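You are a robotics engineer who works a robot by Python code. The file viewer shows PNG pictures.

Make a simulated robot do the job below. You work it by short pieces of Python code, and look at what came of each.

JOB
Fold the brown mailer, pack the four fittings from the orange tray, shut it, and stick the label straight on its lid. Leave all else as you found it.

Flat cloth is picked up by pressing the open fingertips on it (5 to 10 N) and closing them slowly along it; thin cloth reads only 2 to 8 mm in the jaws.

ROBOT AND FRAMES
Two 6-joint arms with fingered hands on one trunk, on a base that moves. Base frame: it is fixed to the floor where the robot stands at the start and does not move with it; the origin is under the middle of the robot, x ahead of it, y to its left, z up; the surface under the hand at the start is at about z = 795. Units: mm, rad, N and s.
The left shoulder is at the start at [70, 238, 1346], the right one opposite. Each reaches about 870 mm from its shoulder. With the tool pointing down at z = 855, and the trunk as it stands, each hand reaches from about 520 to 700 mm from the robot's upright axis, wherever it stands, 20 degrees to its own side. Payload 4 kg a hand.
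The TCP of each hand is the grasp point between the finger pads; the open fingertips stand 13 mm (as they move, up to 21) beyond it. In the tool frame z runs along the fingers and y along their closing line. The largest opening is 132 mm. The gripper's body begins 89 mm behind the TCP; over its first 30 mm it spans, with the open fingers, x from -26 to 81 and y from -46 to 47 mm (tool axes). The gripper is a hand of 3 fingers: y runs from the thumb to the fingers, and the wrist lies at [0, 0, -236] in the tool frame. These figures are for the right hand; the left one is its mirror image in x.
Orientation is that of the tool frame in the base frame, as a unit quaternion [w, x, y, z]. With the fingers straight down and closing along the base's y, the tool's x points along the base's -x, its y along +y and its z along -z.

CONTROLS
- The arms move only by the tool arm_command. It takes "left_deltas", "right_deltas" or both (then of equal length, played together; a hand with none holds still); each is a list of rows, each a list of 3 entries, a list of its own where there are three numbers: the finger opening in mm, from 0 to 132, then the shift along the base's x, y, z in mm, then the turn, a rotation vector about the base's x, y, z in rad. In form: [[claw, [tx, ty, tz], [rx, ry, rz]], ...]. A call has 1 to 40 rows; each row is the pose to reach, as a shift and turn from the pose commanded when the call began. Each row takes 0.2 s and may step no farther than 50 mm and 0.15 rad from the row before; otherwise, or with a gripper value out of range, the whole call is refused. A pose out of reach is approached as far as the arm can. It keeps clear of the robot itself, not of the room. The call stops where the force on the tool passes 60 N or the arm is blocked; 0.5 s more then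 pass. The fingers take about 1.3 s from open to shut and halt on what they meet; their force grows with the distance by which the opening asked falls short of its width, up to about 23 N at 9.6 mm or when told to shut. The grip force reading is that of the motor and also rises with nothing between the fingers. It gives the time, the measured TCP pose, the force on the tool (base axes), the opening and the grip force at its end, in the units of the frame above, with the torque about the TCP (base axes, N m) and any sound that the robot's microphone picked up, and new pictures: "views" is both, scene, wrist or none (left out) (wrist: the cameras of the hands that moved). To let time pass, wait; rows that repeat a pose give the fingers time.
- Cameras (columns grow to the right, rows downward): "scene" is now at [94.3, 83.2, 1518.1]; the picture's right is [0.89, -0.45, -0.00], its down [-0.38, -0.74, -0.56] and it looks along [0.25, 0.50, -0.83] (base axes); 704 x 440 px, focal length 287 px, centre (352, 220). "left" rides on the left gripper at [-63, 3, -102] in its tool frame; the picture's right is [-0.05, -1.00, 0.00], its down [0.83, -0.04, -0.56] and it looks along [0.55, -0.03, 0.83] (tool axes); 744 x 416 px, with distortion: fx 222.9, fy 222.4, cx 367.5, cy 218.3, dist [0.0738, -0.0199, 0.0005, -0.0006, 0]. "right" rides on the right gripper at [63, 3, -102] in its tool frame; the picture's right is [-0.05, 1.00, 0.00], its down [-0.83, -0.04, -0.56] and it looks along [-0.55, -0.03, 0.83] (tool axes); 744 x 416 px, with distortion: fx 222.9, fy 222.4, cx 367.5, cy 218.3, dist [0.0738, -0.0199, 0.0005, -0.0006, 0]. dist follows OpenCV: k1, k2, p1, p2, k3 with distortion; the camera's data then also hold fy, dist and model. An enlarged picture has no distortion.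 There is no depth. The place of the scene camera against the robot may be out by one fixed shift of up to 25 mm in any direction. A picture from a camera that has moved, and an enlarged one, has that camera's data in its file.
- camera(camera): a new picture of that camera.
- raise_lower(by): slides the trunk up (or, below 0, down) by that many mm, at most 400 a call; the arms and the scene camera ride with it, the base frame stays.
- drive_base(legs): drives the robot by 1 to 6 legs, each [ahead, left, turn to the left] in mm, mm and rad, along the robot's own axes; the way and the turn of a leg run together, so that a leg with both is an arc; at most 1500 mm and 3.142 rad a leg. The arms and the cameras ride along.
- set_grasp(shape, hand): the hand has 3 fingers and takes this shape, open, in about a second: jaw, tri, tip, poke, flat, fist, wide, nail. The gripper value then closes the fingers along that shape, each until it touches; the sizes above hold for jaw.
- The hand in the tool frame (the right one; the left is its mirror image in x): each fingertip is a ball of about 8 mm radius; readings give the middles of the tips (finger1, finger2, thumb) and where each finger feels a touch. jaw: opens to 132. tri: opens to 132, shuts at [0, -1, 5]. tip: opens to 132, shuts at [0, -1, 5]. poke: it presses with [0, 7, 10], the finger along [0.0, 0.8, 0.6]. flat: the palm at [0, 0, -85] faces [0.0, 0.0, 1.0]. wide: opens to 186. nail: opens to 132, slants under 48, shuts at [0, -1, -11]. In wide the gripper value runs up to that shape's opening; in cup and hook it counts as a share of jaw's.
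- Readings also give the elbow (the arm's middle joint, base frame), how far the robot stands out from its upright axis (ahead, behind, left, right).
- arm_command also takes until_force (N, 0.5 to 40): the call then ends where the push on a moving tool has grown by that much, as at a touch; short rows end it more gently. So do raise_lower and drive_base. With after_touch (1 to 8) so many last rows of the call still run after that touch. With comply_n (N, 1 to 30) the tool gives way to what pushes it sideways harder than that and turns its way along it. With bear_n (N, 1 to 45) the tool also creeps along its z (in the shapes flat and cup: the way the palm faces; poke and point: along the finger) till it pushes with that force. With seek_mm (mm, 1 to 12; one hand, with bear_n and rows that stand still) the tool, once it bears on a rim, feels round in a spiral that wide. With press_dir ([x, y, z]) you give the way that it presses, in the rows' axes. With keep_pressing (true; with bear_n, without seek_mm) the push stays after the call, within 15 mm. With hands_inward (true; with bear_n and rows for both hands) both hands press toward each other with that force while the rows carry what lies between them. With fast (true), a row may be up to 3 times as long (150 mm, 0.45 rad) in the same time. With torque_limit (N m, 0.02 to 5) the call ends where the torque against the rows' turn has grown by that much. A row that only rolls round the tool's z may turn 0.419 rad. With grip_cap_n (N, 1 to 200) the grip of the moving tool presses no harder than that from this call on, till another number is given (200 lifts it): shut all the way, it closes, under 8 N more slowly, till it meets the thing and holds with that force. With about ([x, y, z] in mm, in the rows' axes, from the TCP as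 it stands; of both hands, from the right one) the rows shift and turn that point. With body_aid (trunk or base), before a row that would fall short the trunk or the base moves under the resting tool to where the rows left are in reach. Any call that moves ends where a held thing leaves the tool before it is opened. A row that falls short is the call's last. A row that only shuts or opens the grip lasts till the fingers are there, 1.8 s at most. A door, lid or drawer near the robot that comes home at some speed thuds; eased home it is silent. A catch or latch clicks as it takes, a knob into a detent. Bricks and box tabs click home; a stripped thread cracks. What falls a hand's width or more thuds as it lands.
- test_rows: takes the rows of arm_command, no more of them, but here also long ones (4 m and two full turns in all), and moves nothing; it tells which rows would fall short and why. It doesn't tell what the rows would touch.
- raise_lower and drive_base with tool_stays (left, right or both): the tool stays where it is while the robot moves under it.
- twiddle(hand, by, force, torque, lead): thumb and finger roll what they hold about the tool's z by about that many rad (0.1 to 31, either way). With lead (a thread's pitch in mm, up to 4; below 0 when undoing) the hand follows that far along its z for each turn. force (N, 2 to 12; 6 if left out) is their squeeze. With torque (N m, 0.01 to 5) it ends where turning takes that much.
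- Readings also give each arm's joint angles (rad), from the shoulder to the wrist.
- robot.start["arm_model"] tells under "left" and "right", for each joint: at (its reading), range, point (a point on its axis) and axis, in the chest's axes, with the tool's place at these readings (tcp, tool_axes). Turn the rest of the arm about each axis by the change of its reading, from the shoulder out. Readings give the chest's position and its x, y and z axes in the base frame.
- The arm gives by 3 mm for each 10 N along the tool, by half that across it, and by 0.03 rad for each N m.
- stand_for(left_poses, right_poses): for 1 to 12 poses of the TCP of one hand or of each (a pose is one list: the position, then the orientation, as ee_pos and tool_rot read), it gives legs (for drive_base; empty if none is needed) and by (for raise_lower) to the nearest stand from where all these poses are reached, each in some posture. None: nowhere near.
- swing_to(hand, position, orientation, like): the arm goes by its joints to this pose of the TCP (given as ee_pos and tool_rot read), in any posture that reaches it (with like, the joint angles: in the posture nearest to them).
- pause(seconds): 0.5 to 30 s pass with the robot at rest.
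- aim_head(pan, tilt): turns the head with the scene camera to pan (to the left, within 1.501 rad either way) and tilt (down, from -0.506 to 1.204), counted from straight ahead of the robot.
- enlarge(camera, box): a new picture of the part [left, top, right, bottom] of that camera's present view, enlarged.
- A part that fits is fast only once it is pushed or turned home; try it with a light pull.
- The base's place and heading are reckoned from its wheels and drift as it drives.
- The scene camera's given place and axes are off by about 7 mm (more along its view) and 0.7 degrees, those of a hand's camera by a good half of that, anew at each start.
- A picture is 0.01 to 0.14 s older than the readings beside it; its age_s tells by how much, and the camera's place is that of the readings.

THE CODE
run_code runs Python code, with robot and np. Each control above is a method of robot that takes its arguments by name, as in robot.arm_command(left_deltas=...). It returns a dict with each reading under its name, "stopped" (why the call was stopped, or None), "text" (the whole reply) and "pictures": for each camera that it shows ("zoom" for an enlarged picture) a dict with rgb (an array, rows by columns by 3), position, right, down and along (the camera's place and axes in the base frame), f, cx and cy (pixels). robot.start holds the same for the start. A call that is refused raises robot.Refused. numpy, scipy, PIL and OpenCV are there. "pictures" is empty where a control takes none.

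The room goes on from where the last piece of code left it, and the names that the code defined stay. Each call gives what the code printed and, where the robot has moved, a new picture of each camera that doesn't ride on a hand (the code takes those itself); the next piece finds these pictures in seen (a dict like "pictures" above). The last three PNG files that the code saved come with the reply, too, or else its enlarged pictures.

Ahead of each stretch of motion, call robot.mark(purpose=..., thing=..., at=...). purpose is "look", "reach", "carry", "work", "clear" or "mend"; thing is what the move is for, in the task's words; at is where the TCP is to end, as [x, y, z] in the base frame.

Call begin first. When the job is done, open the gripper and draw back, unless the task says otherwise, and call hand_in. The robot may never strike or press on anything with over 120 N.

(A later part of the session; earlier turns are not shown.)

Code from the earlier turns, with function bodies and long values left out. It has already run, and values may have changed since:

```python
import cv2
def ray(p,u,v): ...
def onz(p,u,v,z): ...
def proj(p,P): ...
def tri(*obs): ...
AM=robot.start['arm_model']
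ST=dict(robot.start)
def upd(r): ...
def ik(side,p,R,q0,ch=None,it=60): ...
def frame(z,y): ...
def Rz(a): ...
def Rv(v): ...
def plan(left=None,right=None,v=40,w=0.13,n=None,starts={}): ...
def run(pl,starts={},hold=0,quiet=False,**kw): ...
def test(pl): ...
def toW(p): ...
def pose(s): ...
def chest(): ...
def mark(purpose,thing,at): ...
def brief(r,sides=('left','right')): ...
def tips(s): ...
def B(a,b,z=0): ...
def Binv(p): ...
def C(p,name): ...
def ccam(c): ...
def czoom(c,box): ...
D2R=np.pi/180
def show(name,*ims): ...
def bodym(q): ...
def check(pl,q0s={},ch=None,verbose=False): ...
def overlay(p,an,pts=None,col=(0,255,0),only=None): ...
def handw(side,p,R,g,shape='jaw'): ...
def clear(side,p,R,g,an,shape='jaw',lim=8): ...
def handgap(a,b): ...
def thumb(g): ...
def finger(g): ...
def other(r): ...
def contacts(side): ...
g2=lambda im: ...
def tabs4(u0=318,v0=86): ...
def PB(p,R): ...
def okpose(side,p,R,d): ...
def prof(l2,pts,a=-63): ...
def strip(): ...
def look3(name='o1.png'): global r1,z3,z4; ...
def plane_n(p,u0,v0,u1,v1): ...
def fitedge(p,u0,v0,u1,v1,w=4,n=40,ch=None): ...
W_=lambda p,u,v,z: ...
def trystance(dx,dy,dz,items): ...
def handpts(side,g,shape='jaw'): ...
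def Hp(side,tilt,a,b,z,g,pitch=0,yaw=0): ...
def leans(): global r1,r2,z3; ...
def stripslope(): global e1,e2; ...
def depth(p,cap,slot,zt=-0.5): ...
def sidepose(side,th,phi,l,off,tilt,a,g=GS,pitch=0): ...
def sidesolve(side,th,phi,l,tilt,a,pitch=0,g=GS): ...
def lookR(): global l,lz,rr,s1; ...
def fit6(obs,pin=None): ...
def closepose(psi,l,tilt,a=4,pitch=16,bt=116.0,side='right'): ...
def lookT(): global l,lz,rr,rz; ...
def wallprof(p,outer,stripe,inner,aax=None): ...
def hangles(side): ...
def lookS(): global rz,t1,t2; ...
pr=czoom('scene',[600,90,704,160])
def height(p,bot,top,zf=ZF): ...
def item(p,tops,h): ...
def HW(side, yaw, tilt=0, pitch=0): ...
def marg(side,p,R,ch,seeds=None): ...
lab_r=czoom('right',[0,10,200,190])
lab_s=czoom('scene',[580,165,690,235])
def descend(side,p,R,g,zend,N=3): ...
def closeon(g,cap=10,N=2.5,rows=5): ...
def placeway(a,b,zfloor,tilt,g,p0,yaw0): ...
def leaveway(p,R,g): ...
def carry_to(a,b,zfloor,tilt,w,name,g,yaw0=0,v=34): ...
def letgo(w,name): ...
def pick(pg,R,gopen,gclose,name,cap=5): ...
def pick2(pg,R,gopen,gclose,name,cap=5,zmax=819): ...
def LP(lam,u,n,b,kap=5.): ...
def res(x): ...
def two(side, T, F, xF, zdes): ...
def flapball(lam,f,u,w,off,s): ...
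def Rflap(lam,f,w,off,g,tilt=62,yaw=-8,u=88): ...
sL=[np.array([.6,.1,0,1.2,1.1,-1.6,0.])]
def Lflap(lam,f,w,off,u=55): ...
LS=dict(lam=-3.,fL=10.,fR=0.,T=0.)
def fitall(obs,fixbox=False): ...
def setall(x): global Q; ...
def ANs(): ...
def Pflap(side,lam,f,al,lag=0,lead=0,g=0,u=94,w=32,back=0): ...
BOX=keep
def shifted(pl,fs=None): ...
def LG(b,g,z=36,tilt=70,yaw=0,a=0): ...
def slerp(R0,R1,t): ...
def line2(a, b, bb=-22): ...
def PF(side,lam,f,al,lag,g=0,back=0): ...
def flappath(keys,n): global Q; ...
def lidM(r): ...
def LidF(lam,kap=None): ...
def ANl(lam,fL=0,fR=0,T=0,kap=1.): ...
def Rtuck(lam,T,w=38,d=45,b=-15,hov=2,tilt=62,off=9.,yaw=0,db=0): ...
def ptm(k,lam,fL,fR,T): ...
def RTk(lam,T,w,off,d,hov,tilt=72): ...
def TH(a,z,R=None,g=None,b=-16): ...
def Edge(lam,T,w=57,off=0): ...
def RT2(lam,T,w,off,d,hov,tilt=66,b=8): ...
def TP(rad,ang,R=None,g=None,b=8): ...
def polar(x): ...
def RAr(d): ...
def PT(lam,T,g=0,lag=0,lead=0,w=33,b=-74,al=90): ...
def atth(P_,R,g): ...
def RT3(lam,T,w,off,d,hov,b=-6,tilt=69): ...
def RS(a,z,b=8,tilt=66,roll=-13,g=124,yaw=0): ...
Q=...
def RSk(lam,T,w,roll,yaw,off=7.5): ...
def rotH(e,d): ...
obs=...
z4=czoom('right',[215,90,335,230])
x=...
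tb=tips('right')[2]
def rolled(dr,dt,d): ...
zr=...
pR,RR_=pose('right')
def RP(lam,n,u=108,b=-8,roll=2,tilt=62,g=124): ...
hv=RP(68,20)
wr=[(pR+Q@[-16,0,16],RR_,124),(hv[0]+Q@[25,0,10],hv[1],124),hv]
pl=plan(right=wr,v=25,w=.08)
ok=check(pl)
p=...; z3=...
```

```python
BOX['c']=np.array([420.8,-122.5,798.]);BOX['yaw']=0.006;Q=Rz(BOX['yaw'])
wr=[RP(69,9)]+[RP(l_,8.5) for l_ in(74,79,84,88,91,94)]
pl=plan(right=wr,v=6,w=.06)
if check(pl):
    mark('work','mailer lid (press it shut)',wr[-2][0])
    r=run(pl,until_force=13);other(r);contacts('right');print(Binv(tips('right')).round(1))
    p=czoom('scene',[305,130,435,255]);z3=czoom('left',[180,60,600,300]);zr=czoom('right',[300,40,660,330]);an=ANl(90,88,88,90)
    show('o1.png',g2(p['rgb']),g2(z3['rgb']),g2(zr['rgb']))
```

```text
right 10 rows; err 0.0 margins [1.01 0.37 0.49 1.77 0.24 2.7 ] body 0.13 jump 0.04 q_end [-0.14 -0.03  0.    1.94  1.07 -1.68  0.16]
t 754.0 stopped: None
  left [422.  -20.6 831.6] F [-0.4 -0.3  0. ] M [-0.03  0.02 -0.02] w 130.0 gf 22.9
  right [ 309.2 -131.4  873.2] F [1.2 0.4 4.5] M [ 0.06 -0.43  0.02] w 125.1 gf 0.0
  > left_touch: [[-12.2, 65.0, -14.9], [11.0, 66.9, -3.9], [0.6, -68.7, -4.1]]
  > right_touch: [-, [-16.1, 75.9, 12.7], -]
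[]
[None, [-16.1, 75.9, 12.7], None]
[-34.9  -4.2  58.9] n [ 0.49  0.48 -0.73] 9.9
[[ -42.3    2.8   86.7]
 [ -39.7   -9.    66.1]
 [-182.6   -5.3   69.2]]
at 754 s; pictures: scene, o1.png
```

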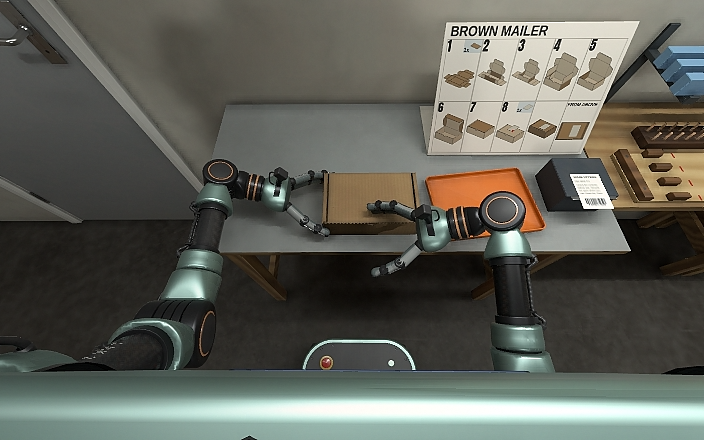

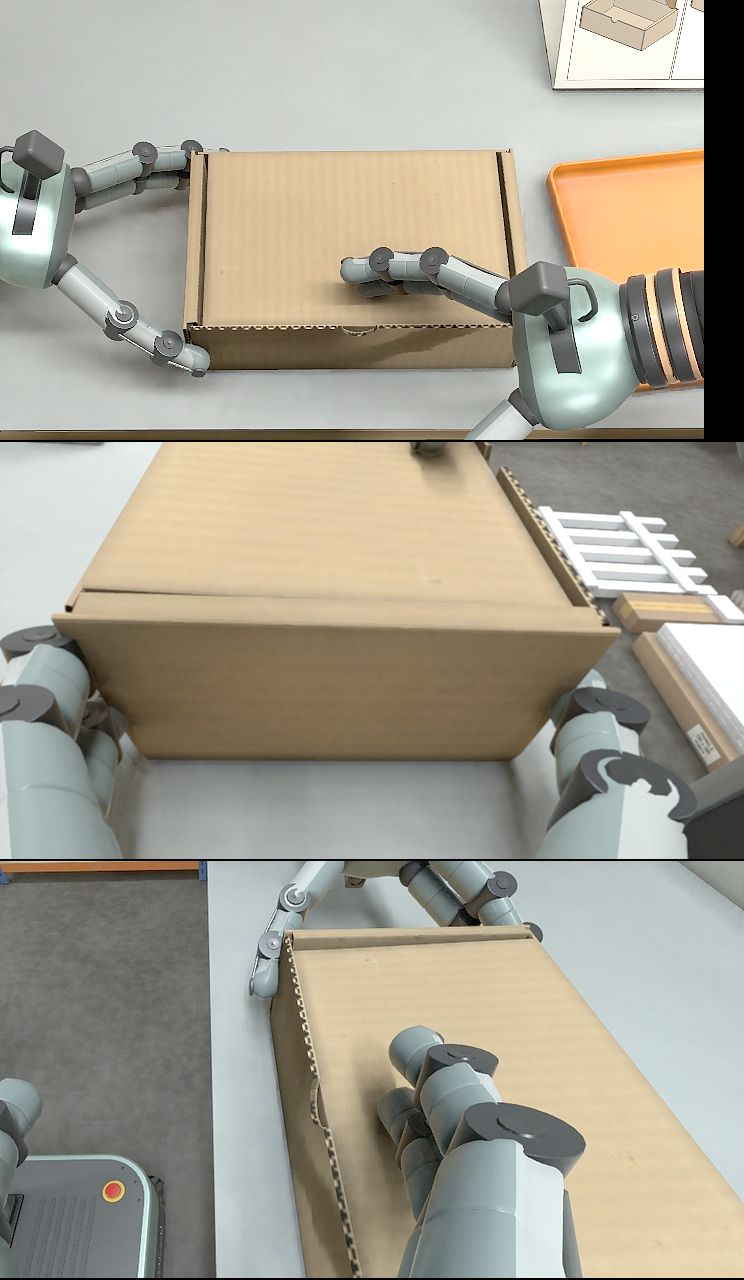

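```python
zs=czoom('scene',[528,148,628,220]);zp=czoom('scene',[490,90,610,160]);show('o1.png',zs['rgb'],zp['rgb'])
print([k for k in('lab_r','lab_s','pr') if k in globals()])
show('o2.png',lab_r['rgb'],lab_s['rgb'],pr['rgb'])
for k in(lab_r,lab_s,pr): print(np.round(k['position'],0),np.round(k['along'],2))
```

```text
['lab_r', 'lab_s', 'pr']
[ 362. -410. 1034.] [ 0.72  0.01 -0.69]
[  77.   89. 1480.] [ 0.45  0.   -0.89]
[ -87.  163. 1399.] [ 0.45  0.   -0.89]
at 754 s; pictures: o1.png, o2.png
```

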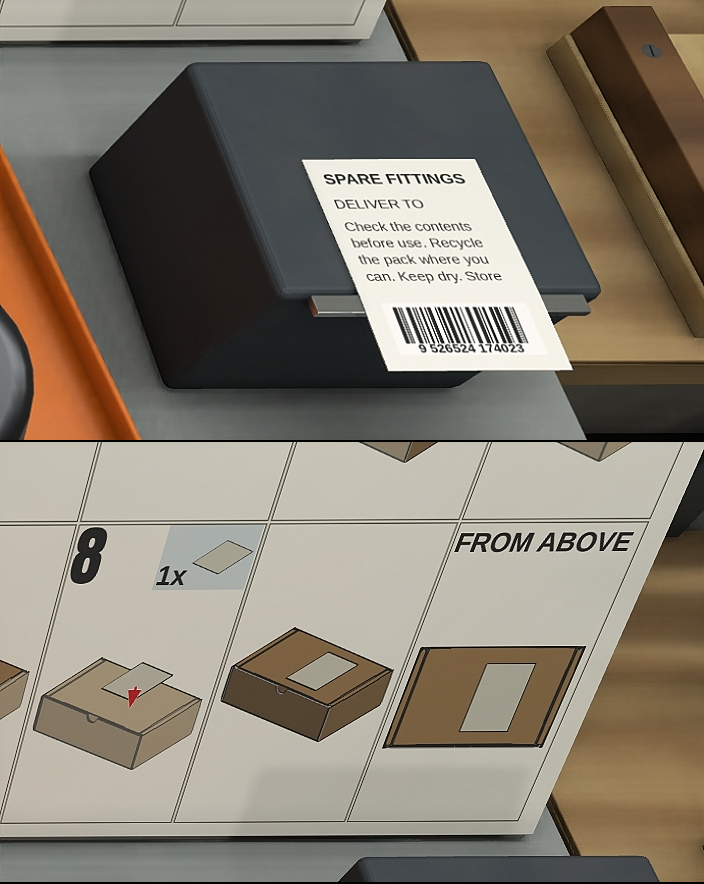

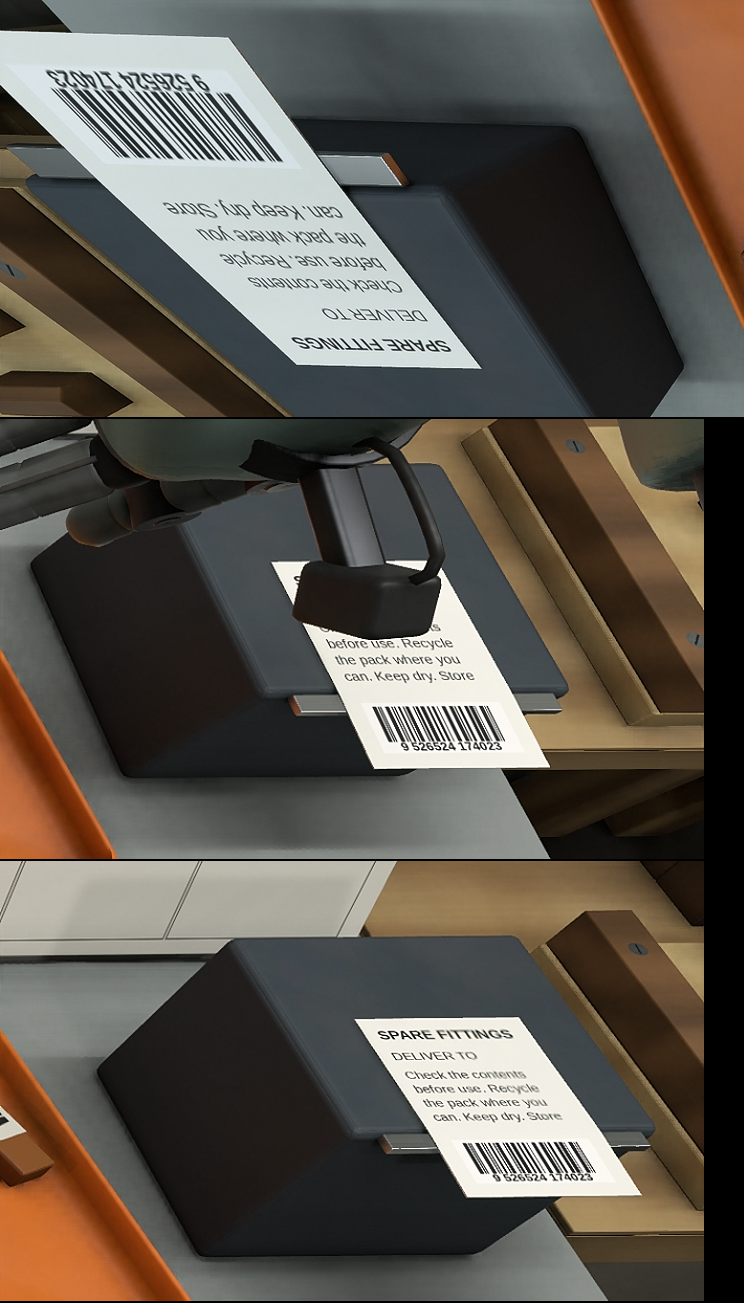

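```python
for nm,o in(('BL',[(zs,302,160),(lab_r,481,368),(pr,354,158),(lab_s,272,143)]),('BR',[(zs,476,160),(lab_r,296,364),(pr,536,157)]),('FL',[(zs,387,371),(lab_r,228,37),(pr,461,336),(lab_s,372,349)]),('FR',[(zs,573,370),(pr,642,334),(lab_s,550,348)])):
    X,e=tri(*o);print(nm,X.round(1),e,onz(*o[0],868).round(1),onz(*o[0],872).round(1))
print('bar',tri((zs,311,296),(lab_r,385,153),(pr,379,274)),tri((zs,316,317),(lab_r,400,186)))
print('top FL',tri((zs,276,293),(lab_r,441,188),(pr,352,274)),'bottom FL',onz(zs,168,388,795.5),'bottom FR',onz(zs,465,386,795.5))
# poster: homography of the view from above
zq=czoom('scene',[552,113,594,143]);show('o1.png',zq['rgb'])
```

```text
BL [ 478.7 -588.3  870.5] [1.2, 4.7, 4.5, 0.9] [ 479.1 -590.5  868. ] [ 476.2 -586.8  872. ]
BR [ 470.7 -643.9  881. ] [0.6, 2.2, 2.1] [ 479.4 -657.3  868. ] [ 476.5 -653.1  872. ]
FL [ 383.8 -582.5  874.6] [1.7, 4.8, 5.2, 0.9] [ 386.3 -589.7  868. ] [ 384.  -586.1  872. ]
FR [ 387.7 -654.1  869. ] [2.0, 2.7, 0.7] [ 387.  -656.8  868. ] [ 384.8 -652.6  872. ]
bar (array([ 406.52, -556.04,  883.82]), [2.4, 5.0, 6.8]) (array([ 419.2 , -587.69,  855.43]), [3.7, 3.7])
top FL (array([ 416.99, -558.18,  871.83]), [0.6, 4.9, 4.4]) bottom FL [ 418.83 -564.76  795.5 ] bottom FR [ 420.31 -685.36  795.5 ]
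at 754 s; pictures: o1.png
```

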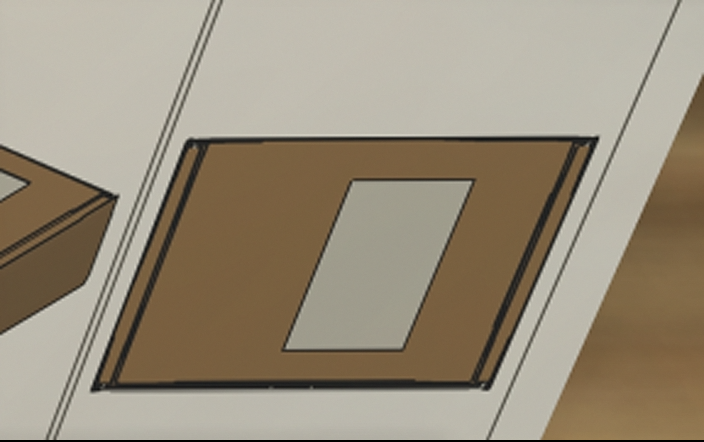

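```python
Hm=cv2.getPerspectiveTransform(np.float32([[189,140],[598,138],[488,389],[92,390]]),np.float32([[67.5,109],[67.5,-109],[-67.5,-109],[-67.5,109]]))
Lc=cv2.perspectiveTransform(np.float32([[[352,180],[475,180],[404,350],[283,350]]]),Hm)[0];print(Lc.round(1),Lc.mean(0))
def RL(psi=45,dip=0): return Rv([0,dip*D2R,0])@frame([np.cos(psi*D2R),np.sin(psi*D2R),0],[0,0,1.])
LABP=np.array([399.5,-623.3,868.])
def pinchat(P_,R,g,back=0): return (np.array(P_,float)-(4.5+back)*R[:,2],R,g)
q=np.array(ST['right_joint angles'])
for nm,x in(('pre',pinchat(LABP,RL(),26,45)),('pick',pinchat(LABP,RL(),0)),('mid',pinchat([370,-400,930],RL(45,10),0)),('place',pinchat(B(-30,-18,96),RL(45,24),0)),('out',pinchat(B(-75,-18,100),RL(45,24),0))):
    for _ in(0,1,2): q,e,mg,pts=ik('right',x[0],x[1],q)
    print(nm,round(e,1),round(min(bodym(q),mg.min()),2),q.round(2),pts[3].round(0),pts[5].round(0),clear('right',*x,ANl(90,88,88,90),lim=15))
pR,RR_=pose('right');pre=pinchat(LABP,RL(),26,48)
wr=[(pR+[0,-4,30],RR_,120),(np.array([330,-400,930.]),slerp(RR_,pre[1],.6),60),(pre[0]+[-15,25,12],pre[1],26),pre]
pl=plan(right=wr);print(check(pl));test(pl)
print([clear('right',*x,ANl(90,88,88,90),lim=15) for x in pl['right']])
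```

```text
[[ 46.   13. ]
 [ 45.7 -53. ]
 [-45.8 -53.7]
 [-45.6  12.6]] [  0.09 -20.29]
pre 25.1 0.25 [ 0.18  0.84  0.    0.38  2.55 -1.75 -2.11] [  74. -582. 1054.] [ 197. -807.  869.] {}
pick 0.0 0.3 [ 0.28  0.8   0.    0.33  2.44 -1.7  -2.15] [  97. -573. 1054.] [ 229. -794.  868.] {}
mid 52.1 0.0 [-0.66  1.09  0.    1.86  2.86 -0.6  -2.19] [ -61. -628. 1126.] [ 203. -573.  958.] {}
place 0.0 -0.01 [-0.38 -0.17  0.    2.07  0.97 -0.99 -0.92] [ -81. -289.  956.] [ 235. -311.  963.] {'F': (3.0, 'thmid'), 'lid': (3.9, 'thmid'), 'T': (3.9, 'thmid')}
out 0.0 -0.04 [-0.53 -0.2   0.    2.18  1.   -1.   -0.98] [-125. -279.  975.] [ 190. -311.  967.] {}
   right 6 [ 327.01 -361.97  926.15] [-0.81  1.49  0.    2.01  2.86 -0.5  -1.67] 71.6 1.646
   right 7 [ 329.87 -398.33  929.83] [-0.74  1.36  0.    1.83  2.86 -0.8  -1.74] 62.2 1.517
   right 8 [ 332.7  -436.52  922.24] [-0.96  1.58  0.    1.71  2.86 -0.84 -2.18] 188.1 1.737
   right 9 [ 335.52 -474.8   914.11] [-0.89  1.46  0.    1.59  2.86 -0.96 -2.17] 160.2 1.617
   right 10 [ 338.35 -513.08  905.98] [-0.73  1.26  0.    1.49  2.86 -1.01 -2.09] 94.9 1.421
   right 11 [ 341.17 -551.35  897.86] [-0.57  1.12  0.    1.33  2.86 -1.13 -2.07] 52.6 1.283
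   right 12 [ 344.   -589.63  889.73] [-0.39  1.01  0.    1.1   2.86 -1.31 -2.08] 15.5 1.171
   right 14 [ 362.38 -660.42  868.  ] [ 0.33  0.82  0.    0.16  2.42 -1.85 -2.17] 21.0 0.985
right 15 rows; err 188.1 margins [0.19 0.44 0.12 0.   0.16 0.82] body 0.198 jump 0.93 q_end [ 0.33  0.82  0.    0.16  2.42 -1.85 -2.17]
False
right hand would fall short: row 7, 8, 9, 10, 11, 12, 13, 14, 15 (row 7: joint 4 at its end (1 is at the shoulder); short by 13.0 mm and 0.035 rad; the last pose is in reach with the trunk moved by -150.0 mm; with body_aid the robot looks for a place from which the rows are in reach)
right fingertips at the last pose, as now bent (base frame): [[496.0, -147.0, 936.0], [516.0, -161.0, 937.0], [503.0, -156.0, 795.0]]
[{}, {}, {}, {}, {}, {}, {}, {}, {}, {}, {}, {}, {}, {}, {}]
at 754 s; pictures: scene
```

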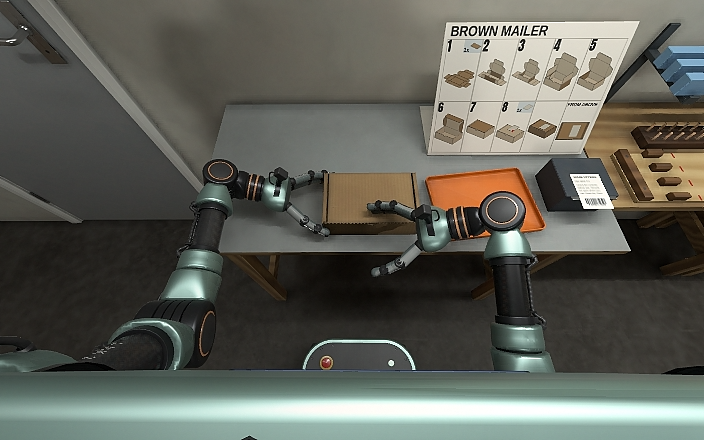

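```python
cp,cR=chest()
def tryp(psi,dx,dy,dz,yawb=0):
    ch=(cp+[dx,dy,dz],cR);out=[]
    q=np.array([0,.6,0,1.2,2.,-1.3,-1.8])
    for x in(pinchat(LABP,RL(psi),26,45),pinchat(LABP,RL(psi),0),pinchat([375,-500,905],RL(psi,15),0)):
        for _ in(0,1): q,e,mg,pts=ik('right',x[0],x[1],q,ch)
        out.append(round(float(min(bodym(q),mg.min(),q[3]-.3)),2) if e<1 else -round(float(e)))
    q=np.array([-.38,-.17,0,2.07,.97,-1,-.9])
    for x in(pinchat(B(-30,-20,96),Rz(yawb)@RL(psi,24),0),pinchat(B(-75,-20,100),Rz(yawb)@RL(psi,24),0)):
        for _ in(0,1): q,e,mg,pts=ik('right',x[0],x[1],q,ch)
        out.append(round(float(min(bodym(q),mg.min(),q[3]-.3)),2) if e<1 else -round(float(e)))
    return out
for psi in(40,48,55):
    for dz in(0,-70,-140):
        print(psi,dz,tryp(psi,0,0,dz),tryp(psi,-50,0,dz),tryp(psi,0,-50,dz))
```

```text
40 0 [0.19, 0.19, -110, -0.1, -0.14] [-18, -0.11, 0.07, -0.05, -0.1] [0.0, 0.08, -84, -40, -65]
40 -70 [-61, -38, -127, -0.21, -18] [0.06, 0.14, -208, -0.13, -0.2] [-116, -73, -255, -96, -128]
40 -140 [-295, -216, -203, -34, -88] [-93, -45, -217, -0.22, -31] [-220, -231, -158, -154, -191]
48 0 [-45, -18, -18, 0.05, 0.03] [-69, -48, -914, 0.07, 0.05] [0.27, 0.28, -4, -0.19, -5]
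48 -70 [0.16, 0.14, -204, 0.01, -0.03] [-0.11, 0.27, -47, 0.04, 0.01] [-20, 0.0, -110, -28, -60]
48 -140 [-76, -63, -210, -0.05, -6] [0.12, 0.15, -116, 0.0, -0.05] [-199, -136, -179, -77, -117]
55 0 [-76, -52, -298, 0.14, 0.14] [-108, -94, -904, 0.14, 0.14] [-20, -55, -887, -0.08, -0.12]
55 -70 [-21, 0.23, -144, 0.13, 0.13] [-44, -22, -898, 0.14, 0.13] [0.2, 0.2, -152, -0.16, -0.24]
55 -140 [0.14, 0.09, -149, 0.12, 0.06] [0.06, 0.34, -49, 0.13, 0.13] [-47, -32, -163, -9, -49]
at 754 s; pictures: none, as the robot has not moved
```

```python
def chk(ps,ch,q0):
    q=np.array(q0,float);out=[]
    for x in ps:
        q,e,mg,pts=ik('right',x[0],x[1],q,ch);out.append((round(float(min(bodym(q),mg.min(),q[3]-.3)),2) if e<1 else -round(float(e))))
    return out,q
def RD(psi,dip): return Rz(psi*D2R)@Rv([0,dip*D2R,0])@frame([1,0,0],[0,0,1.])
for psi,dz in((47,-40),(47,-60),(50,-70),(50,-90)):
  for dm in(25,38):
    ch=(cp+[0,0,dz],cR);pre=pinchat(LABP,RL(psi),26,45);pk=pinchat(LABP,RL(psi),0)
    wr=[(pR+[0,-4,30],RR_,120),(np.array([350,-330,930.]),RD(60,dm),70),(np.array([362,-540,900.]),RD(55,dm*.55),30),pre,pk]
    o1,q=chk(plan(right=wr)['right'],ch,ST['right_joint angles'])
    wb=[(pk[0]+[-12,0,22],RL(psi,4),0),(np.array([385,-540,935.]),RD(psi+8,dm*.6),0),(np.array([385,-340,945.]),RD(psi+10,dm),0),pinchat(B(-30,-20,110),RL(psi,24),0),pinchat(B(-30,-20,96),RL(psi,24),0),pinchat(B(-75,-20,100),RL(psi,24),0)]
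    o2,q=chk(plan(right=wb,starts={'right':pk})['right'],ch,q)
    print(psi,dz,dm,o1,o2)
```

```text
47 -40 25 [0.18, 0.27, 0.33, 0.31, 0.29, 0.28, 0.27, 0.28, 0.29, 0.3, -6, -53, -113, -144, -145, -138, -50, -3, 0.12, 0.19, 0.24] [0.04, -27, -119, -76, -87, -75, -46, -11, 0.35, 0.31, 0.29, 0.28, 0.12, 0.0, -0.02]
47 -40 38 [0.18, 0.26, 0.31, 0.32, 0.3, 0.28, 0.26, 0.25, 0.25, 0.24, -4, -44, -34, -41, -66, -84, -118, -12, 0.12, 0.19, 0.24] [0.04, -31, -31, -73, -40, -41, -29, -12, -194, -328, -427, -456, -423, -496, -532]
47 -60 25 [0.18, 0.28, 0.29, 0.27, 0.25, 0.24, 0.24, 0.24, 0.25, -2, -14, -22, -102, -115, -166, -152, -137, -43, 0.02, 0.16, 0.15] [-20, -80, -65, -100, -124, -104, -43, -16, -183, -371, -438, -406, -398, -519, -528]
47 -60 38 [0.18, 0.24, 0.29, 0.28, 0.26, 0.24, 0.23, 0.22, 0.21, 0.21, -16, -40, -74, -64, -108, -82, -92, -62, 0.01, 0.16, 0.15] [-21, -95, -85, -108, -59, -46, -34, -28, 0.27, 0.23, 0.21, 0.21, 0.13, -0.01, -0.05]
50 -70 25 [0.18, 0.27, 0.27, 0.25, 0.24, 0.22, 0.22, 0.22, 0.23, -6, -20, -57, -60, -90, -120, -87, -169, -45, 0.06, 0.25, 0.21] [0.0, -55, -47, -81, -51, -68, -31, -14, 0.33, 0.29, 0.26, 0.25, 0.17, 0.04, 0.02]
50 -70 38 [0.18, 0.23, 0.28, 0.26, 0.25, 0.23, 0.22, 0.21, 0.2, 0.2, -21, -51, -65, -98, -77, -135, -157, -64, 0.06, 0.25, 0.21] [0.01, -52, -55, -73, -44, -51, -34, -26, -3, 0.27, 0.24, 0.23, 0.23, 0.15, 0.04, 0.02]
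50 -90 25 [0.18, 0.25, 0.24, 0.22, 0.2, 0.19, 0.19, 0.19, -2, -19, -39, -50, -83, -98, -121, -182, -176, -103, -14, 0.14, 0.12] [-36, -133, -156, -139, -93, -96, -45, -22, 0.22, 0.25, 0.22, 0.2, 0.17, 0.03, 0.01]
50 -90 38 [0.17, 0.21, 0.25, 0.23, 0.22, 0.2, 0.19, 0.18, 0.17, -16, -19, -52, -77, -97, -85, -103, -155, -152, -16, 0.14, 0.12] [-34, -133, -82, -53, -69, -54, -54, -47, -15, -34, -259, -410, -464, -446, -385, -406]
at 754 s; pictures: none, as the robot has not moved
```

```python
print(AM['right']['range'])
for psi,dz in((47,-40),(47,-60),(44,-20)):
    ch=(cp+[0,0,dz],cR);pre=pinchat(LABP,RL(psi),26,45);pk=pinchat(LABP,RL(psi),0)
    wb=[pre,pk,(pk[0]+[-12,0,22],RL(psi,4),0),(np.array([385,-340,935.]),RL(psi+3,20),0),pinchat(B(-30,-20,110),RL(psi+3,24),0),pinchat(B(-30,-20,96),RL(psi+3,24),0),pinchat(B(-75,-20,100),RL(psi+3,24),0)]
    q=np.array([.2,.8,0,.6,-.6,1.7,1.]);q=ik('right',pre[0],pre[1],q,ch)[0];print(q.round(2))
    o2,q=chk(plan(right=wb[1:],starts={'right':pre})['right'],ch,q);print(psi,dz,o2,q.round(2))
for dy in(-250,-320,-380):
    ch=(cp+[0,dy,0],cR);psi=50;pre=pinchat(LABP,RL(psi),26,45);pk=pinchat(LABP,RL(psi),0)
    q=np.array([-.3,.3,0,1.6,1.6,-1,-1.5]);q=ik('right',pre[0],pre[1],q,ch)[0]
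    print(dy,q.round(2),chk([pre,pk,(pk[0]+[-12,0,22],RL(psi,4),0),(pk[0]+[-15,20,60],RL(psi,15),0)],ch,q))
```

```text
[[-1.15192, 2.96706], [-0.40143, 2.56563], [0.0, 0.0], [0.03491, 2.51327], [-2.86234, 2.86234], [-2.00713, 2.00713], [-3.00197, 3.00197]]
[ 0.17  0.91  0.    0.43 -0.59  1.75  1.06]
47 -40 [0.35, 0.6, 0.78, 0.66, 0.55, 0.47, 0.45, 0.5, 0.48, 0.41, 0.37, 0.34, 0.33, 0.16, 0.06, 0.04] [-0.47 -0.12  0.    2.25 -2.1   1.1   2.29]
[ 0.02  0.97  0.    0.63 -0.45  1.65  1.11]
47 -60 [0.48, 0.65, 0.71, 0.54, 0.29, -13, -15, -10, 0.43, 0.36, 0.32, 0.29, 0.28, 0.16, 0.05, 0.03] [-0.46 -0.13  0.    2.31 -2.14  1.14  2.35]
[ 0.14  0.88  0.    0.43 -0.56  1.71  1.02]
44 -20 [0.32, 0.64, 0.79, 0.67, 0.57, 0.52, 0.51, 0.54, 0.48, 0.42, 0.38, 0.36, 0.34, 0.11, 0.02, -0.01] [-0.5  -0.17  0.    2.22 -2.14  1.05  2.23]
-250 [-0.39  0.72  0.    1.48  2.62 -1.01 -2.11] ([0.24, 0.41, 0.36, 0.41], array([-0.48,  0.9 ,  0.  ,  1.9 ,  2.45, -0.62, -1.59]))
-320 [-0.4   0.57  0.    1.63  2.42 -0.89 -2.03] ([0.44, 0.6, 0.65, 0.51], array([-0.42,  0.61,  0.  ,  2.01,  1.92, -0.65, -1.24]))
-380 [-0.4   0.4   0.    1.72  2.19 -0.85 -1.93] ([0.56, 0.43, 0.48, 0.45], array([-0.39,  0.33,  0.  ,  2.07,  1.54, -0.78, -1.07]))
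at 754 s; pictures: none, as the robot has not moved
```

```python
PSI=48;DY=-300
def LT(a,b,z,tilt=64,roll=8,g=124,yaw=0):
    R=Q@Rz(yaw*D2R)@Rv([0,-roll*D2R,0])@Rv([-tilt*D2R,0,0])@frame([0,0,-1],[1,0,0]);return (B(a,b,z)-R@thumb(g),R,g)
for k in((36,-20,74),(-36,-20,72),(36,10,135)):
    x=LT(*k);print(k,marg('left',x[0],x[1],(cp,cR),sL)[0].round(2),clear('left',*x,ANl(90,88,88,90),lim=10),handgap(x,pinchat(B(-30,-20,90),RL(PSI,24),26)))
pR,RR_=pose('right');pL,RL_=pose('left')
pre=pinchat(LABP,RL(PSI),26,45);ride=(pre[0]+[-10,-DY,45],RL(PSI,8),26)
wr=[(pR+[0,-4,32],RR_,122),(np.array([335,-260,925.]),RD(58,22),70),ride]
hL=LT(36,25,140)
wl=[(pL+[0,26,12],RL_,172),(pL+[20,30,85],slerp(RL_,hL[1],.5),150),hL]
a_=plan(right=wr,n=14);b_=plan(left=wl,n=11,starts={'left':(pL,RL_,170)})
pl={'right':a_['right'],'left':[(pL,RL_,float(g)) for g in(140,158,170)]+b_['left']}
ok=check(pl);an=ANl(90,88,88,90);cl=[c for s in pl for x in pl[s][3:] for c in[clear(s,*x,an,lim=4)] if c];print(cl,min(handgap(a,b) for a,b in zip(pl['left'],pl['right'])))
ch=(cp+[0,DY,0],cR);q=np.array([-.4,.57,0,1.6,2.3,-.9,-2.]);print(chk([(ride[0]+[0,DY,0],ride[1],0),pre,pinchat(LABP,RL(PSI),0)],ch,q))
```

```text
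(36, -20, 74) 0.1 {'lid': (3.1, 'thtip')} 40.4
(-36, -20, 72) 0.01 {'lid': (1.1, 'thtip')} -12.2
(36, 10, 135) 0.16 {} 53.6
right 14 rows; err 0.0 margins [0.57 0.41 0.29 0.21 0.3  1.05] body 0.169 jump 0.46 q_end [-0.58  0.85  0.    1.88  2.66 -0.64 -1.95]
left 14 rows; err 0.0 margins [1.41 0.38 1.03 1.43 0.35 2.88] body 0.192 jump 0.07 q_end [ 0.54 -0.02  0.    1.29  1.1  -1.61  0.11]
[] 124.9
([0.21, 0.35, 0.55], array([-0.33,  0.49,  0.  ,  1.62,  2.31, -0.86, -1.96]))
at 754 s; pictures: none, as the robot has not moved
```

```python
ride=(pre[0]+[0,-DY,45],RD(PSI+2,20),26)
wr=[(pR+[0,-4,32],RR_,122),(np.array([335,-250,925.]),RD(60,26),70),ride]
pl['right']=plan(right=wr,n=14)['right']
if check(pl):
    mark('clear','mailer',ride[0])
    r=run(pl);other(r)
    p=czoom('scene',[305,130,435,255]);zl_=ccam('left');zr=ccam('right')
    show('o1.png',g2(p['rgb']),zl_['rgb'],zr['rgb'])
```

```text
right 14 rows; err 0.0 margins [0.57 0.41 0.28 0.55 0.3  1.4 ] body 0.167 jump 0.4 q_end [-0.58  1.06  0.    2.01  2.32 -0.45 -1.6 ]
left 14 rows; err 0.0 margins [1.41 0.38 1.03 1.43 0.35 2.88] body 0.192 jump 0.07 q_end [ 0.54 -0.02  0.    1.29  1.1  -1.61  0.11]
t 758.0 stopped: None
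  left [527.7 -93.8 948.1] F [-0.4 -0.3  0.2] M [ 0.02 -0.    0.  ] w 123.1 gf 0.1
  right [ 367.8 -361.3  909.8] F [ 0.1 -0.1  0.5] M [-0.01 -0.01  0.03] w 26.7 gf 0.0
[]
at 758 s; pictures: scene, o1.png
```

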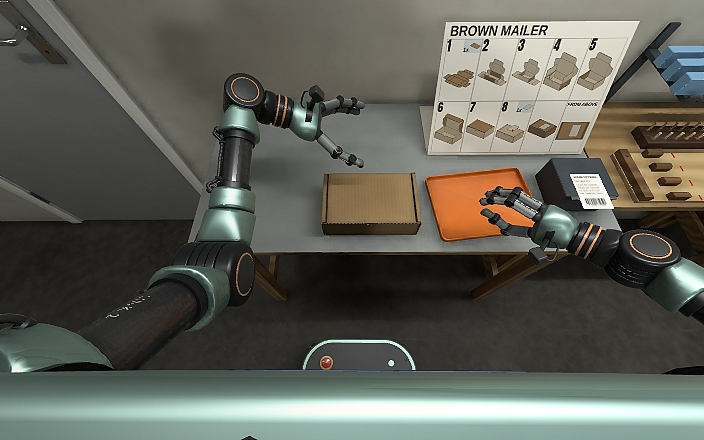

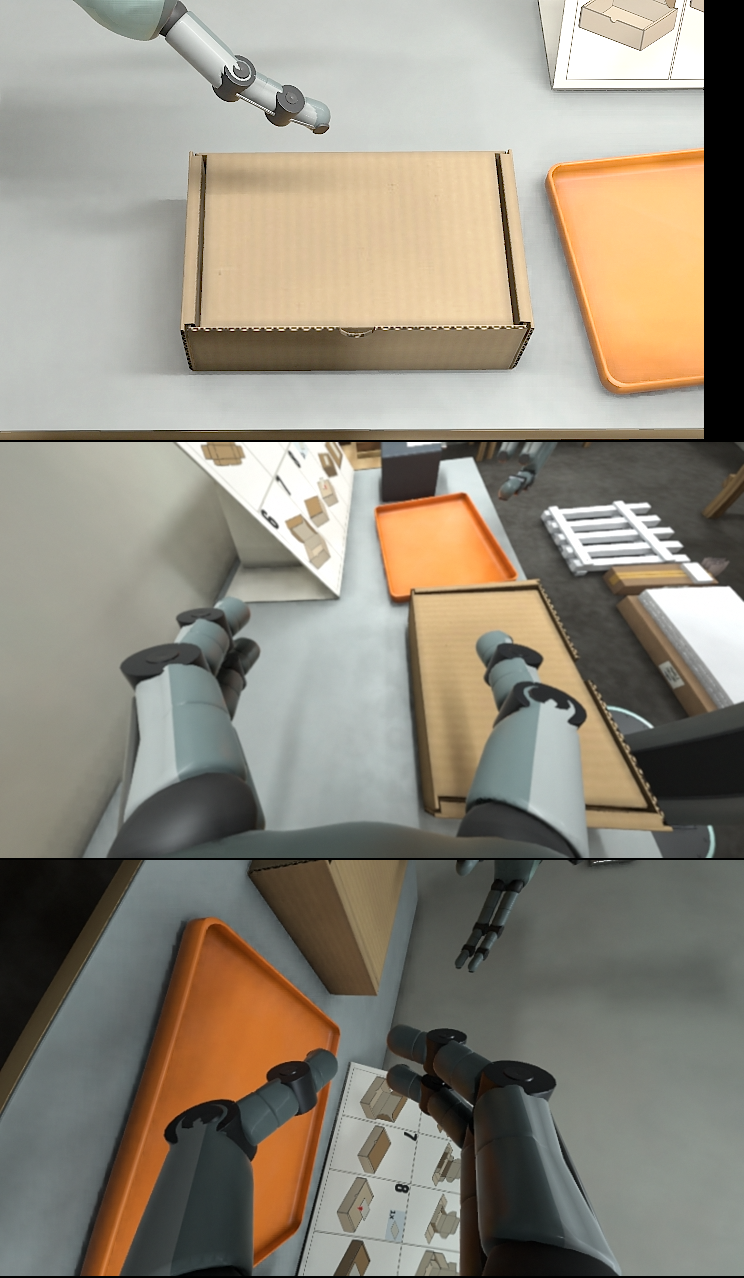

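```python
for u,v in((545,70),(575,130),(605,128),(618,158),(690,235),(742,290),(706,72)):
    print((u,v),onz(zl_,u,v,0).round(0),onz(zl_,u,v,120).round(0))
s_=seen['scene'];s_=C(s_,'scene') if False else ccam('scene')
for u,v in((470,297),(600,280),(640,270),(700,300),(305,365),(415,365)): print((u,v),onz(s_,u,v,0).round(0))
print(ST['stands out'],toW(ST['right_elbow']),cp)
```

```text
(545, 70) [ -639. -1899.     0.] [ -507. -1685.   120.]
(575, 130) [ -598. -1242.     0.] [ -470. -1103.   120.]
(605, 128) [ -754. -1243.     0.] [ -609. -1104.   120.]
(618, 158) [ -714. -1003.     0.] [-573. -891.  120.]
(690, 235) [-782. -539.    0.] [-633. -480.  120.]
(742, 290) [-837. -301.    0.] [-682. -269.  120.]
(706, 72) [-1578. -1737.     0.] [-1339. -1542.   120.]
(470, 297) [ 378. -654.    0.]
(600, 280) [  465. -1319.     0.]
(640, 270) [  518. -1542.     0.]
(700, 300) [  369. -1765.     0.]
(305, 365) [ 78. 128.   0.]
(415, 365) [  80. -358.    0.]
[670.0, 263.0, 293.0, 599.0] [ -51.09 -622.53 1119.6 ] [ -59.34 -103.3  1261.3 ]
at 758 s; pictures: none, as the robot has not moved
```

```python
mark('reach','label',ride[0]+[0,DY,0])
r=upd(robot.drive_base(legs=[[0,DY,0]]));brief(r);other(r);cp,cR=chest();print(cp,np.degrees(np.arctan2(cR[1,0],cR[0,0])).round(2))
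s_=ccam('scene');zr=ccam('right')
uv=proj(s_,[430,-623,868])[0];zs=czoom('scene',[int(uv[0])-55,int(uv[1])-40,int(uv[0])+55,int(uv[1])+40])
LC=np.array([[479.2,-590.3,868],[479.3,-657,868],[386.8,-656.8,868],[386.5,-589.8,868]])
def marks(p_,P_):
    im=p_['rgb'].copy()
    for u,v in proj(p_,P_): cv2.drawMarker(im,(int(round(u)),int(round(v))),(255,0,0),cv2.MARKER_CROSS,9,1)
    return im
show('o1.png',marks(zs,LC),marks(zr,LC))
```

```text
t 760.5 stopped: None
  left [ 523.8 -399.2  948. ] F [0.4 0.5 0.2] M [ 0.03 -0.02 -0.02] w 123.1 gf 0.1
  right [ 364.3 -668.1  910.4] F [-0.8 -0.7  1. ] M [-0.01  0.01 -0.03] w 26.7 gf 0.1
[]
[ -61.64 -409.14 1260.8 ] -0.29
at 761 s; pictures: scene, o1.png
```

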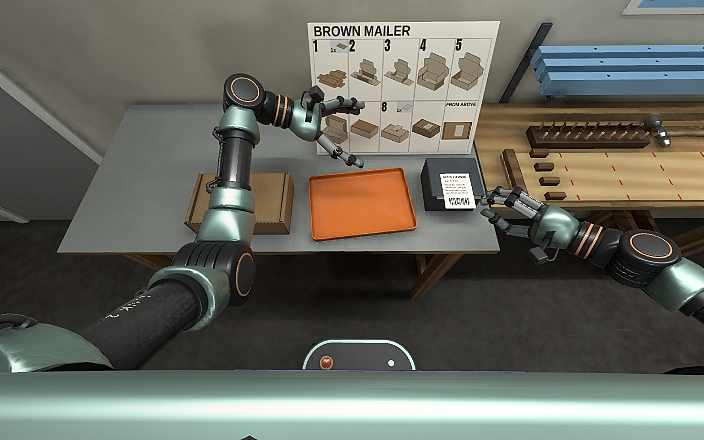

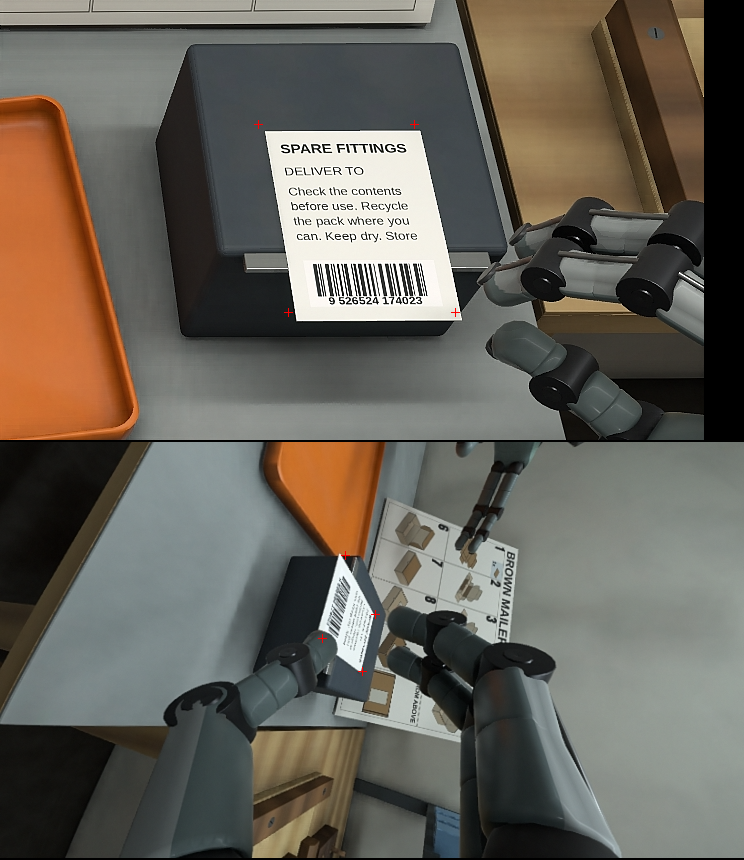

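```python
z2=czoom('right',[270,95,420,265]);show('o1.png',z2['rgb'])
```

```text
at 761 s; pictures: o1.png
```

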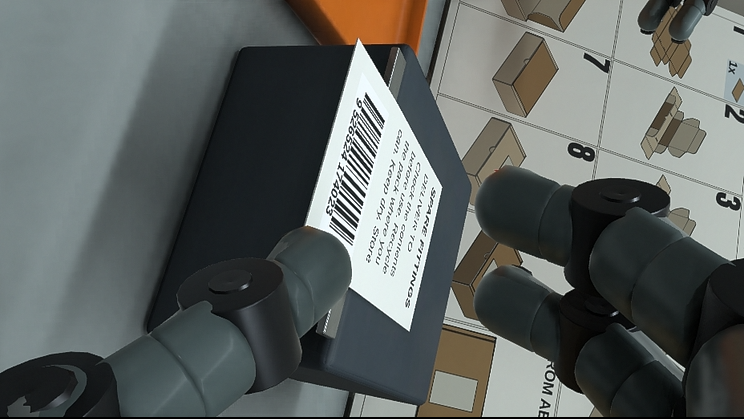

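```python
FL=tri((zs,296,321),(z2,359,39));BL=tri((zs,265,131),(z2,443,187));BR=tri((zs,421,131),(z2,409,332));bar=tri((zs,246,270),(z2,394,48))
for A in(FL,BL,BR,bar): print(A[0].round(1),A[1])
zL=np.mean([FL[0][2],BL[0][2],BR[0][2]]);print([onz(zs,u,v,zL).round(1) for u,v in((265,131),(421,131),(461,321),(296,321))],onz(zs,246,270,zL-2),onz(zs,300,256,zL-1))
print(proj(zs,tips('right')).round(0),proj(z2,tips('right')).round(0),tips('right').round(1))
```

```text
[ 382.4 -592.5  866.8] [0.7, 0.7]
[ 475.2 -592.5  868.1] [0.2, 0.2]
[ 476.3 -659.9  867.4] [0.4, 0.4]
[ 406.8 -575.8  865.3] [1.1, 1.1]
[array([ 475.8, -592.9,  867.4]), array([ 475.9, -659.4,  867.4]), array([ 382.9, -658.7,  867.4]), array([ 382.8, -592.7,  867.4])] [ 407.83 -576.44  865.44] [ 413.95 -599.1   866.44]
[[517. 286.]
 [549. 244.]
 [525. 343.]] [[524. 212.]
 [519. 307.]
 [323. 274.]] [[ 362.9 -651.6  929. ]
 [ 381.  -667.1  928.5]
 [ 361.5 -671.   888.2]]
at 761 s; pictures: none, as the robot has not moved
```

```python
LABP=np.array([396.3,-625.8,867.4]);pre=pinchat(LABP,RL(PSI),24,46);pk=pinchat(LABP,RL(PSI),24)
pl=plan(right=[pre,pk],v=16,w=.08)
X,rr=handw('right',*pk);print('lowest',(X[:,2]-rr)[X[:,0]>300].min())
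if check(pl):
    mark('reach','label',pk[0])
    r=run(pl,until_force=5);other(r);print(tips('right').round(1))
    z2=czoom('right',[290,100,430,270]);zs=czoom('scene',[425,165,505,225])
    LC=np.array([[475.8,-592.8,867.4],[475.9,-659.4,867.4],[382.9,-658.7,867.4],[382.7,-592.7,867.4]])
    show('o1.png',marks(z2,LC),marks(zs,LC))
```

```text
lowest 815.6727272727272
right 8 rows; err 0.0 margins [0.6  0.88 0.57 0.37 1.14 0.93] body 0.642 jump 0.14 q_end [-0.33  0.48  0.    1.62  2.3  -0.85 -1.95]
t 765.1 stopped: None
  left [ 524.6 -396.9  948.4] F [-1.2 -0.3 -0.7] M [0.   0.01 0.02] w 123.1 gf 0.1
  right [ 391.2 -627.2  866.3] F [-0.4 -0.1  0.3] M [ 0.01 -0.04 -0.02] w 23.5 gf 0.1
[]
[[ 385.2 -615.6  885.6]
 [ 404.2 -629.7  887.1]
 [ 394.1 -624.1  845.3]]
at 765 s; pictures: scene, o1.png
```

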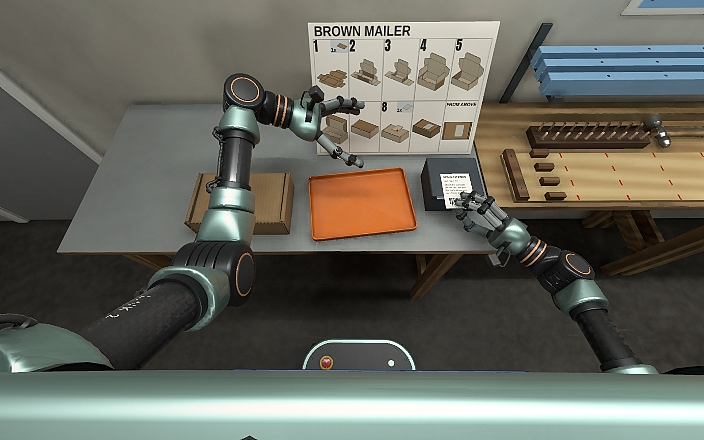

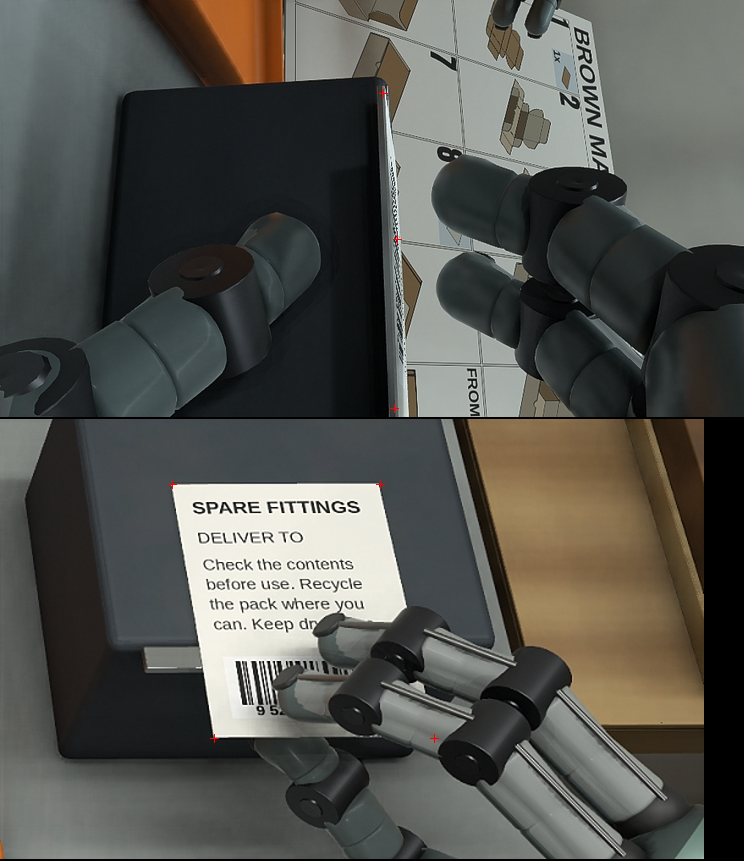

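```python
print(np.round(z2['position'],1),[ (lambda o,d:(o+d*(382.8-o[0])/d[0]).round(1))(*ray(z2,u,v)) for u,v in((382,100),(388,250),(393,400))])
pR,RR_=pose('right');tg=pR+[2.2,1,2.0]
pl={'right':[(pR+(tg-pR)*min(1,(i+1)/2),RR_,float(g)) for i,g in enumerate((18,12,7,3,0,0,0))]}
mark('reach','label',tg)
r=run(pl,grip_cap_n=10);other(r);print(tips('right').round(1),ST['right_touch'])
z2=czoom('right',[290,100,430,270]);zs=czoom('scene',[425,165,505,225])
show('o1.png',marks(z2,LC),marks(zs,LC))
```

```text
[ 278.6 -662.8  871.3] [array([ 382.8, -594.2,  867.1]), array([ 382.8, -627.9,  867.3]), array([ 382.8, -657.2,  867.3])]
t 767.3 stopped: None
  left [ 524.8 -396.6  948.5] F [-0.2 -0.2  0.1] M [-0.01 -0.02  0.02] w 123.1 gf 0.1
  right [ 395.1 -626.7  868. ] F [1.2 0.7 1.8] M [0.02 0.01 0.01] w 0.4 gf 9.9
  > left_mean force: [0.24, 0.1, -0.09]
  > right_mean force: [-0.07, 0.08, 0.91]
  > right_touch: [[11.4, 1.8, 3.9], [-11.4, 2.2, 5.4], [0.5, 1.8, 3.3]]
[]
[[ 389.6 -615.   876.4]
 [ 407.2 -632.   875.6]
 [ 397.1 -624.5  861.7]] [[11.4, 1.8, 3.9], [-11.4, 2.2, 5.4], [0.5, 1.8, 3.3]]
at 767 s; pictures: scene, o1.png
```

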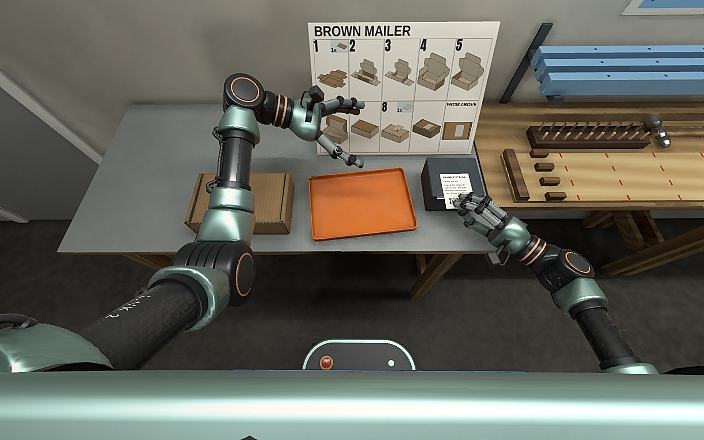

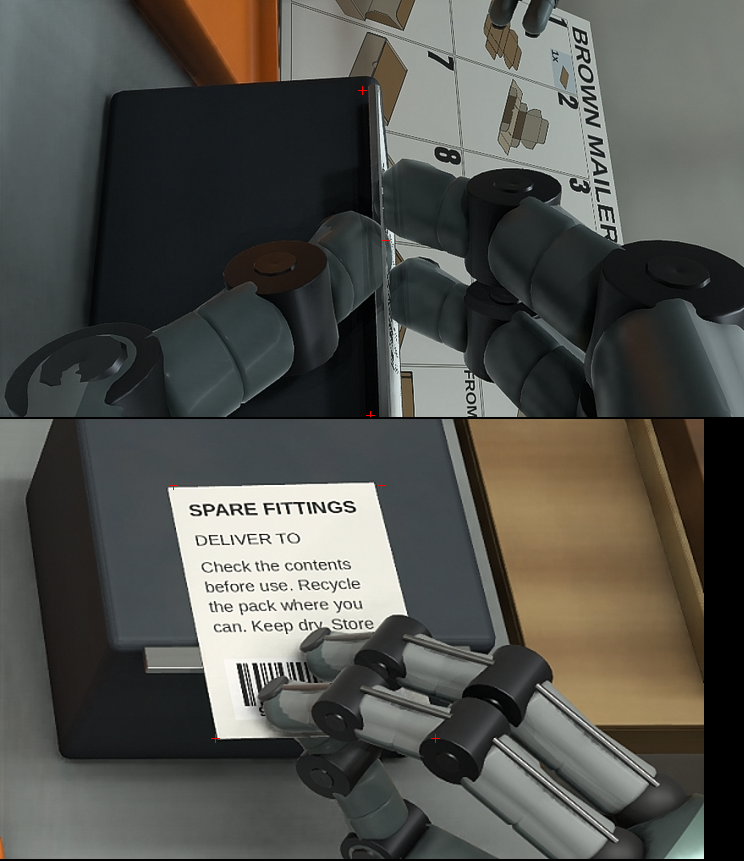

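```python
pR,RR_=pose('right');cy=pinchat([388,-620,940],RL(PSI,8),0)
pl=plan(right=[(pR+[-5,0,14],RR_,0),cy],v=14,w=.05)
if check(pl):
    mark('carry','label',cy[0])
    r=run(pl,until_force=8);other(r);print(ST['right_touch'])
    z2=czoom('right',[270,80,450,290]);s_=ccam('scene');uv=proj(s_,[430,-620,932])[0];zs=czoom('scene',[int(uv[0])-45,int(uv[1])-32,int(uv[0])+45,int(uv[1])+32])
    show('o1.png',z2['rgb'],zs['rgb'])
```

```text
right 6 rows; err 0.0 margins [0.7  0.91 0.55 0.56 1.18 1.08] body 0.667 jump 0.07 q_end [-0.45  0.72  0.    1.97  2.26 -0.58 -1.59]
t 770.7 stopped: None
  left [ 524.6 -397.1  948.5] F [-0.6  0.7 -0.4] M [0.   0.02 0.  ] w 123.1 gf 0.0
  right [ 384.3 -622.9  941.1] F [-0.2 -0.3  0.4] M [0.04 0.03 0.02] w 0.0 gf 10.1
  > right_touch: [[11.7, 1.1, 4.2], [-11.6, 2.4, 3.7], [-0.2, 1.6, 3.6]]
[]
[[11.7, 1.1, 4.2], [-11.6, 2.4, 3.7], [-0.2, 1.6, 3.6]]
at 771 s; pictures: scene, o1.png
```

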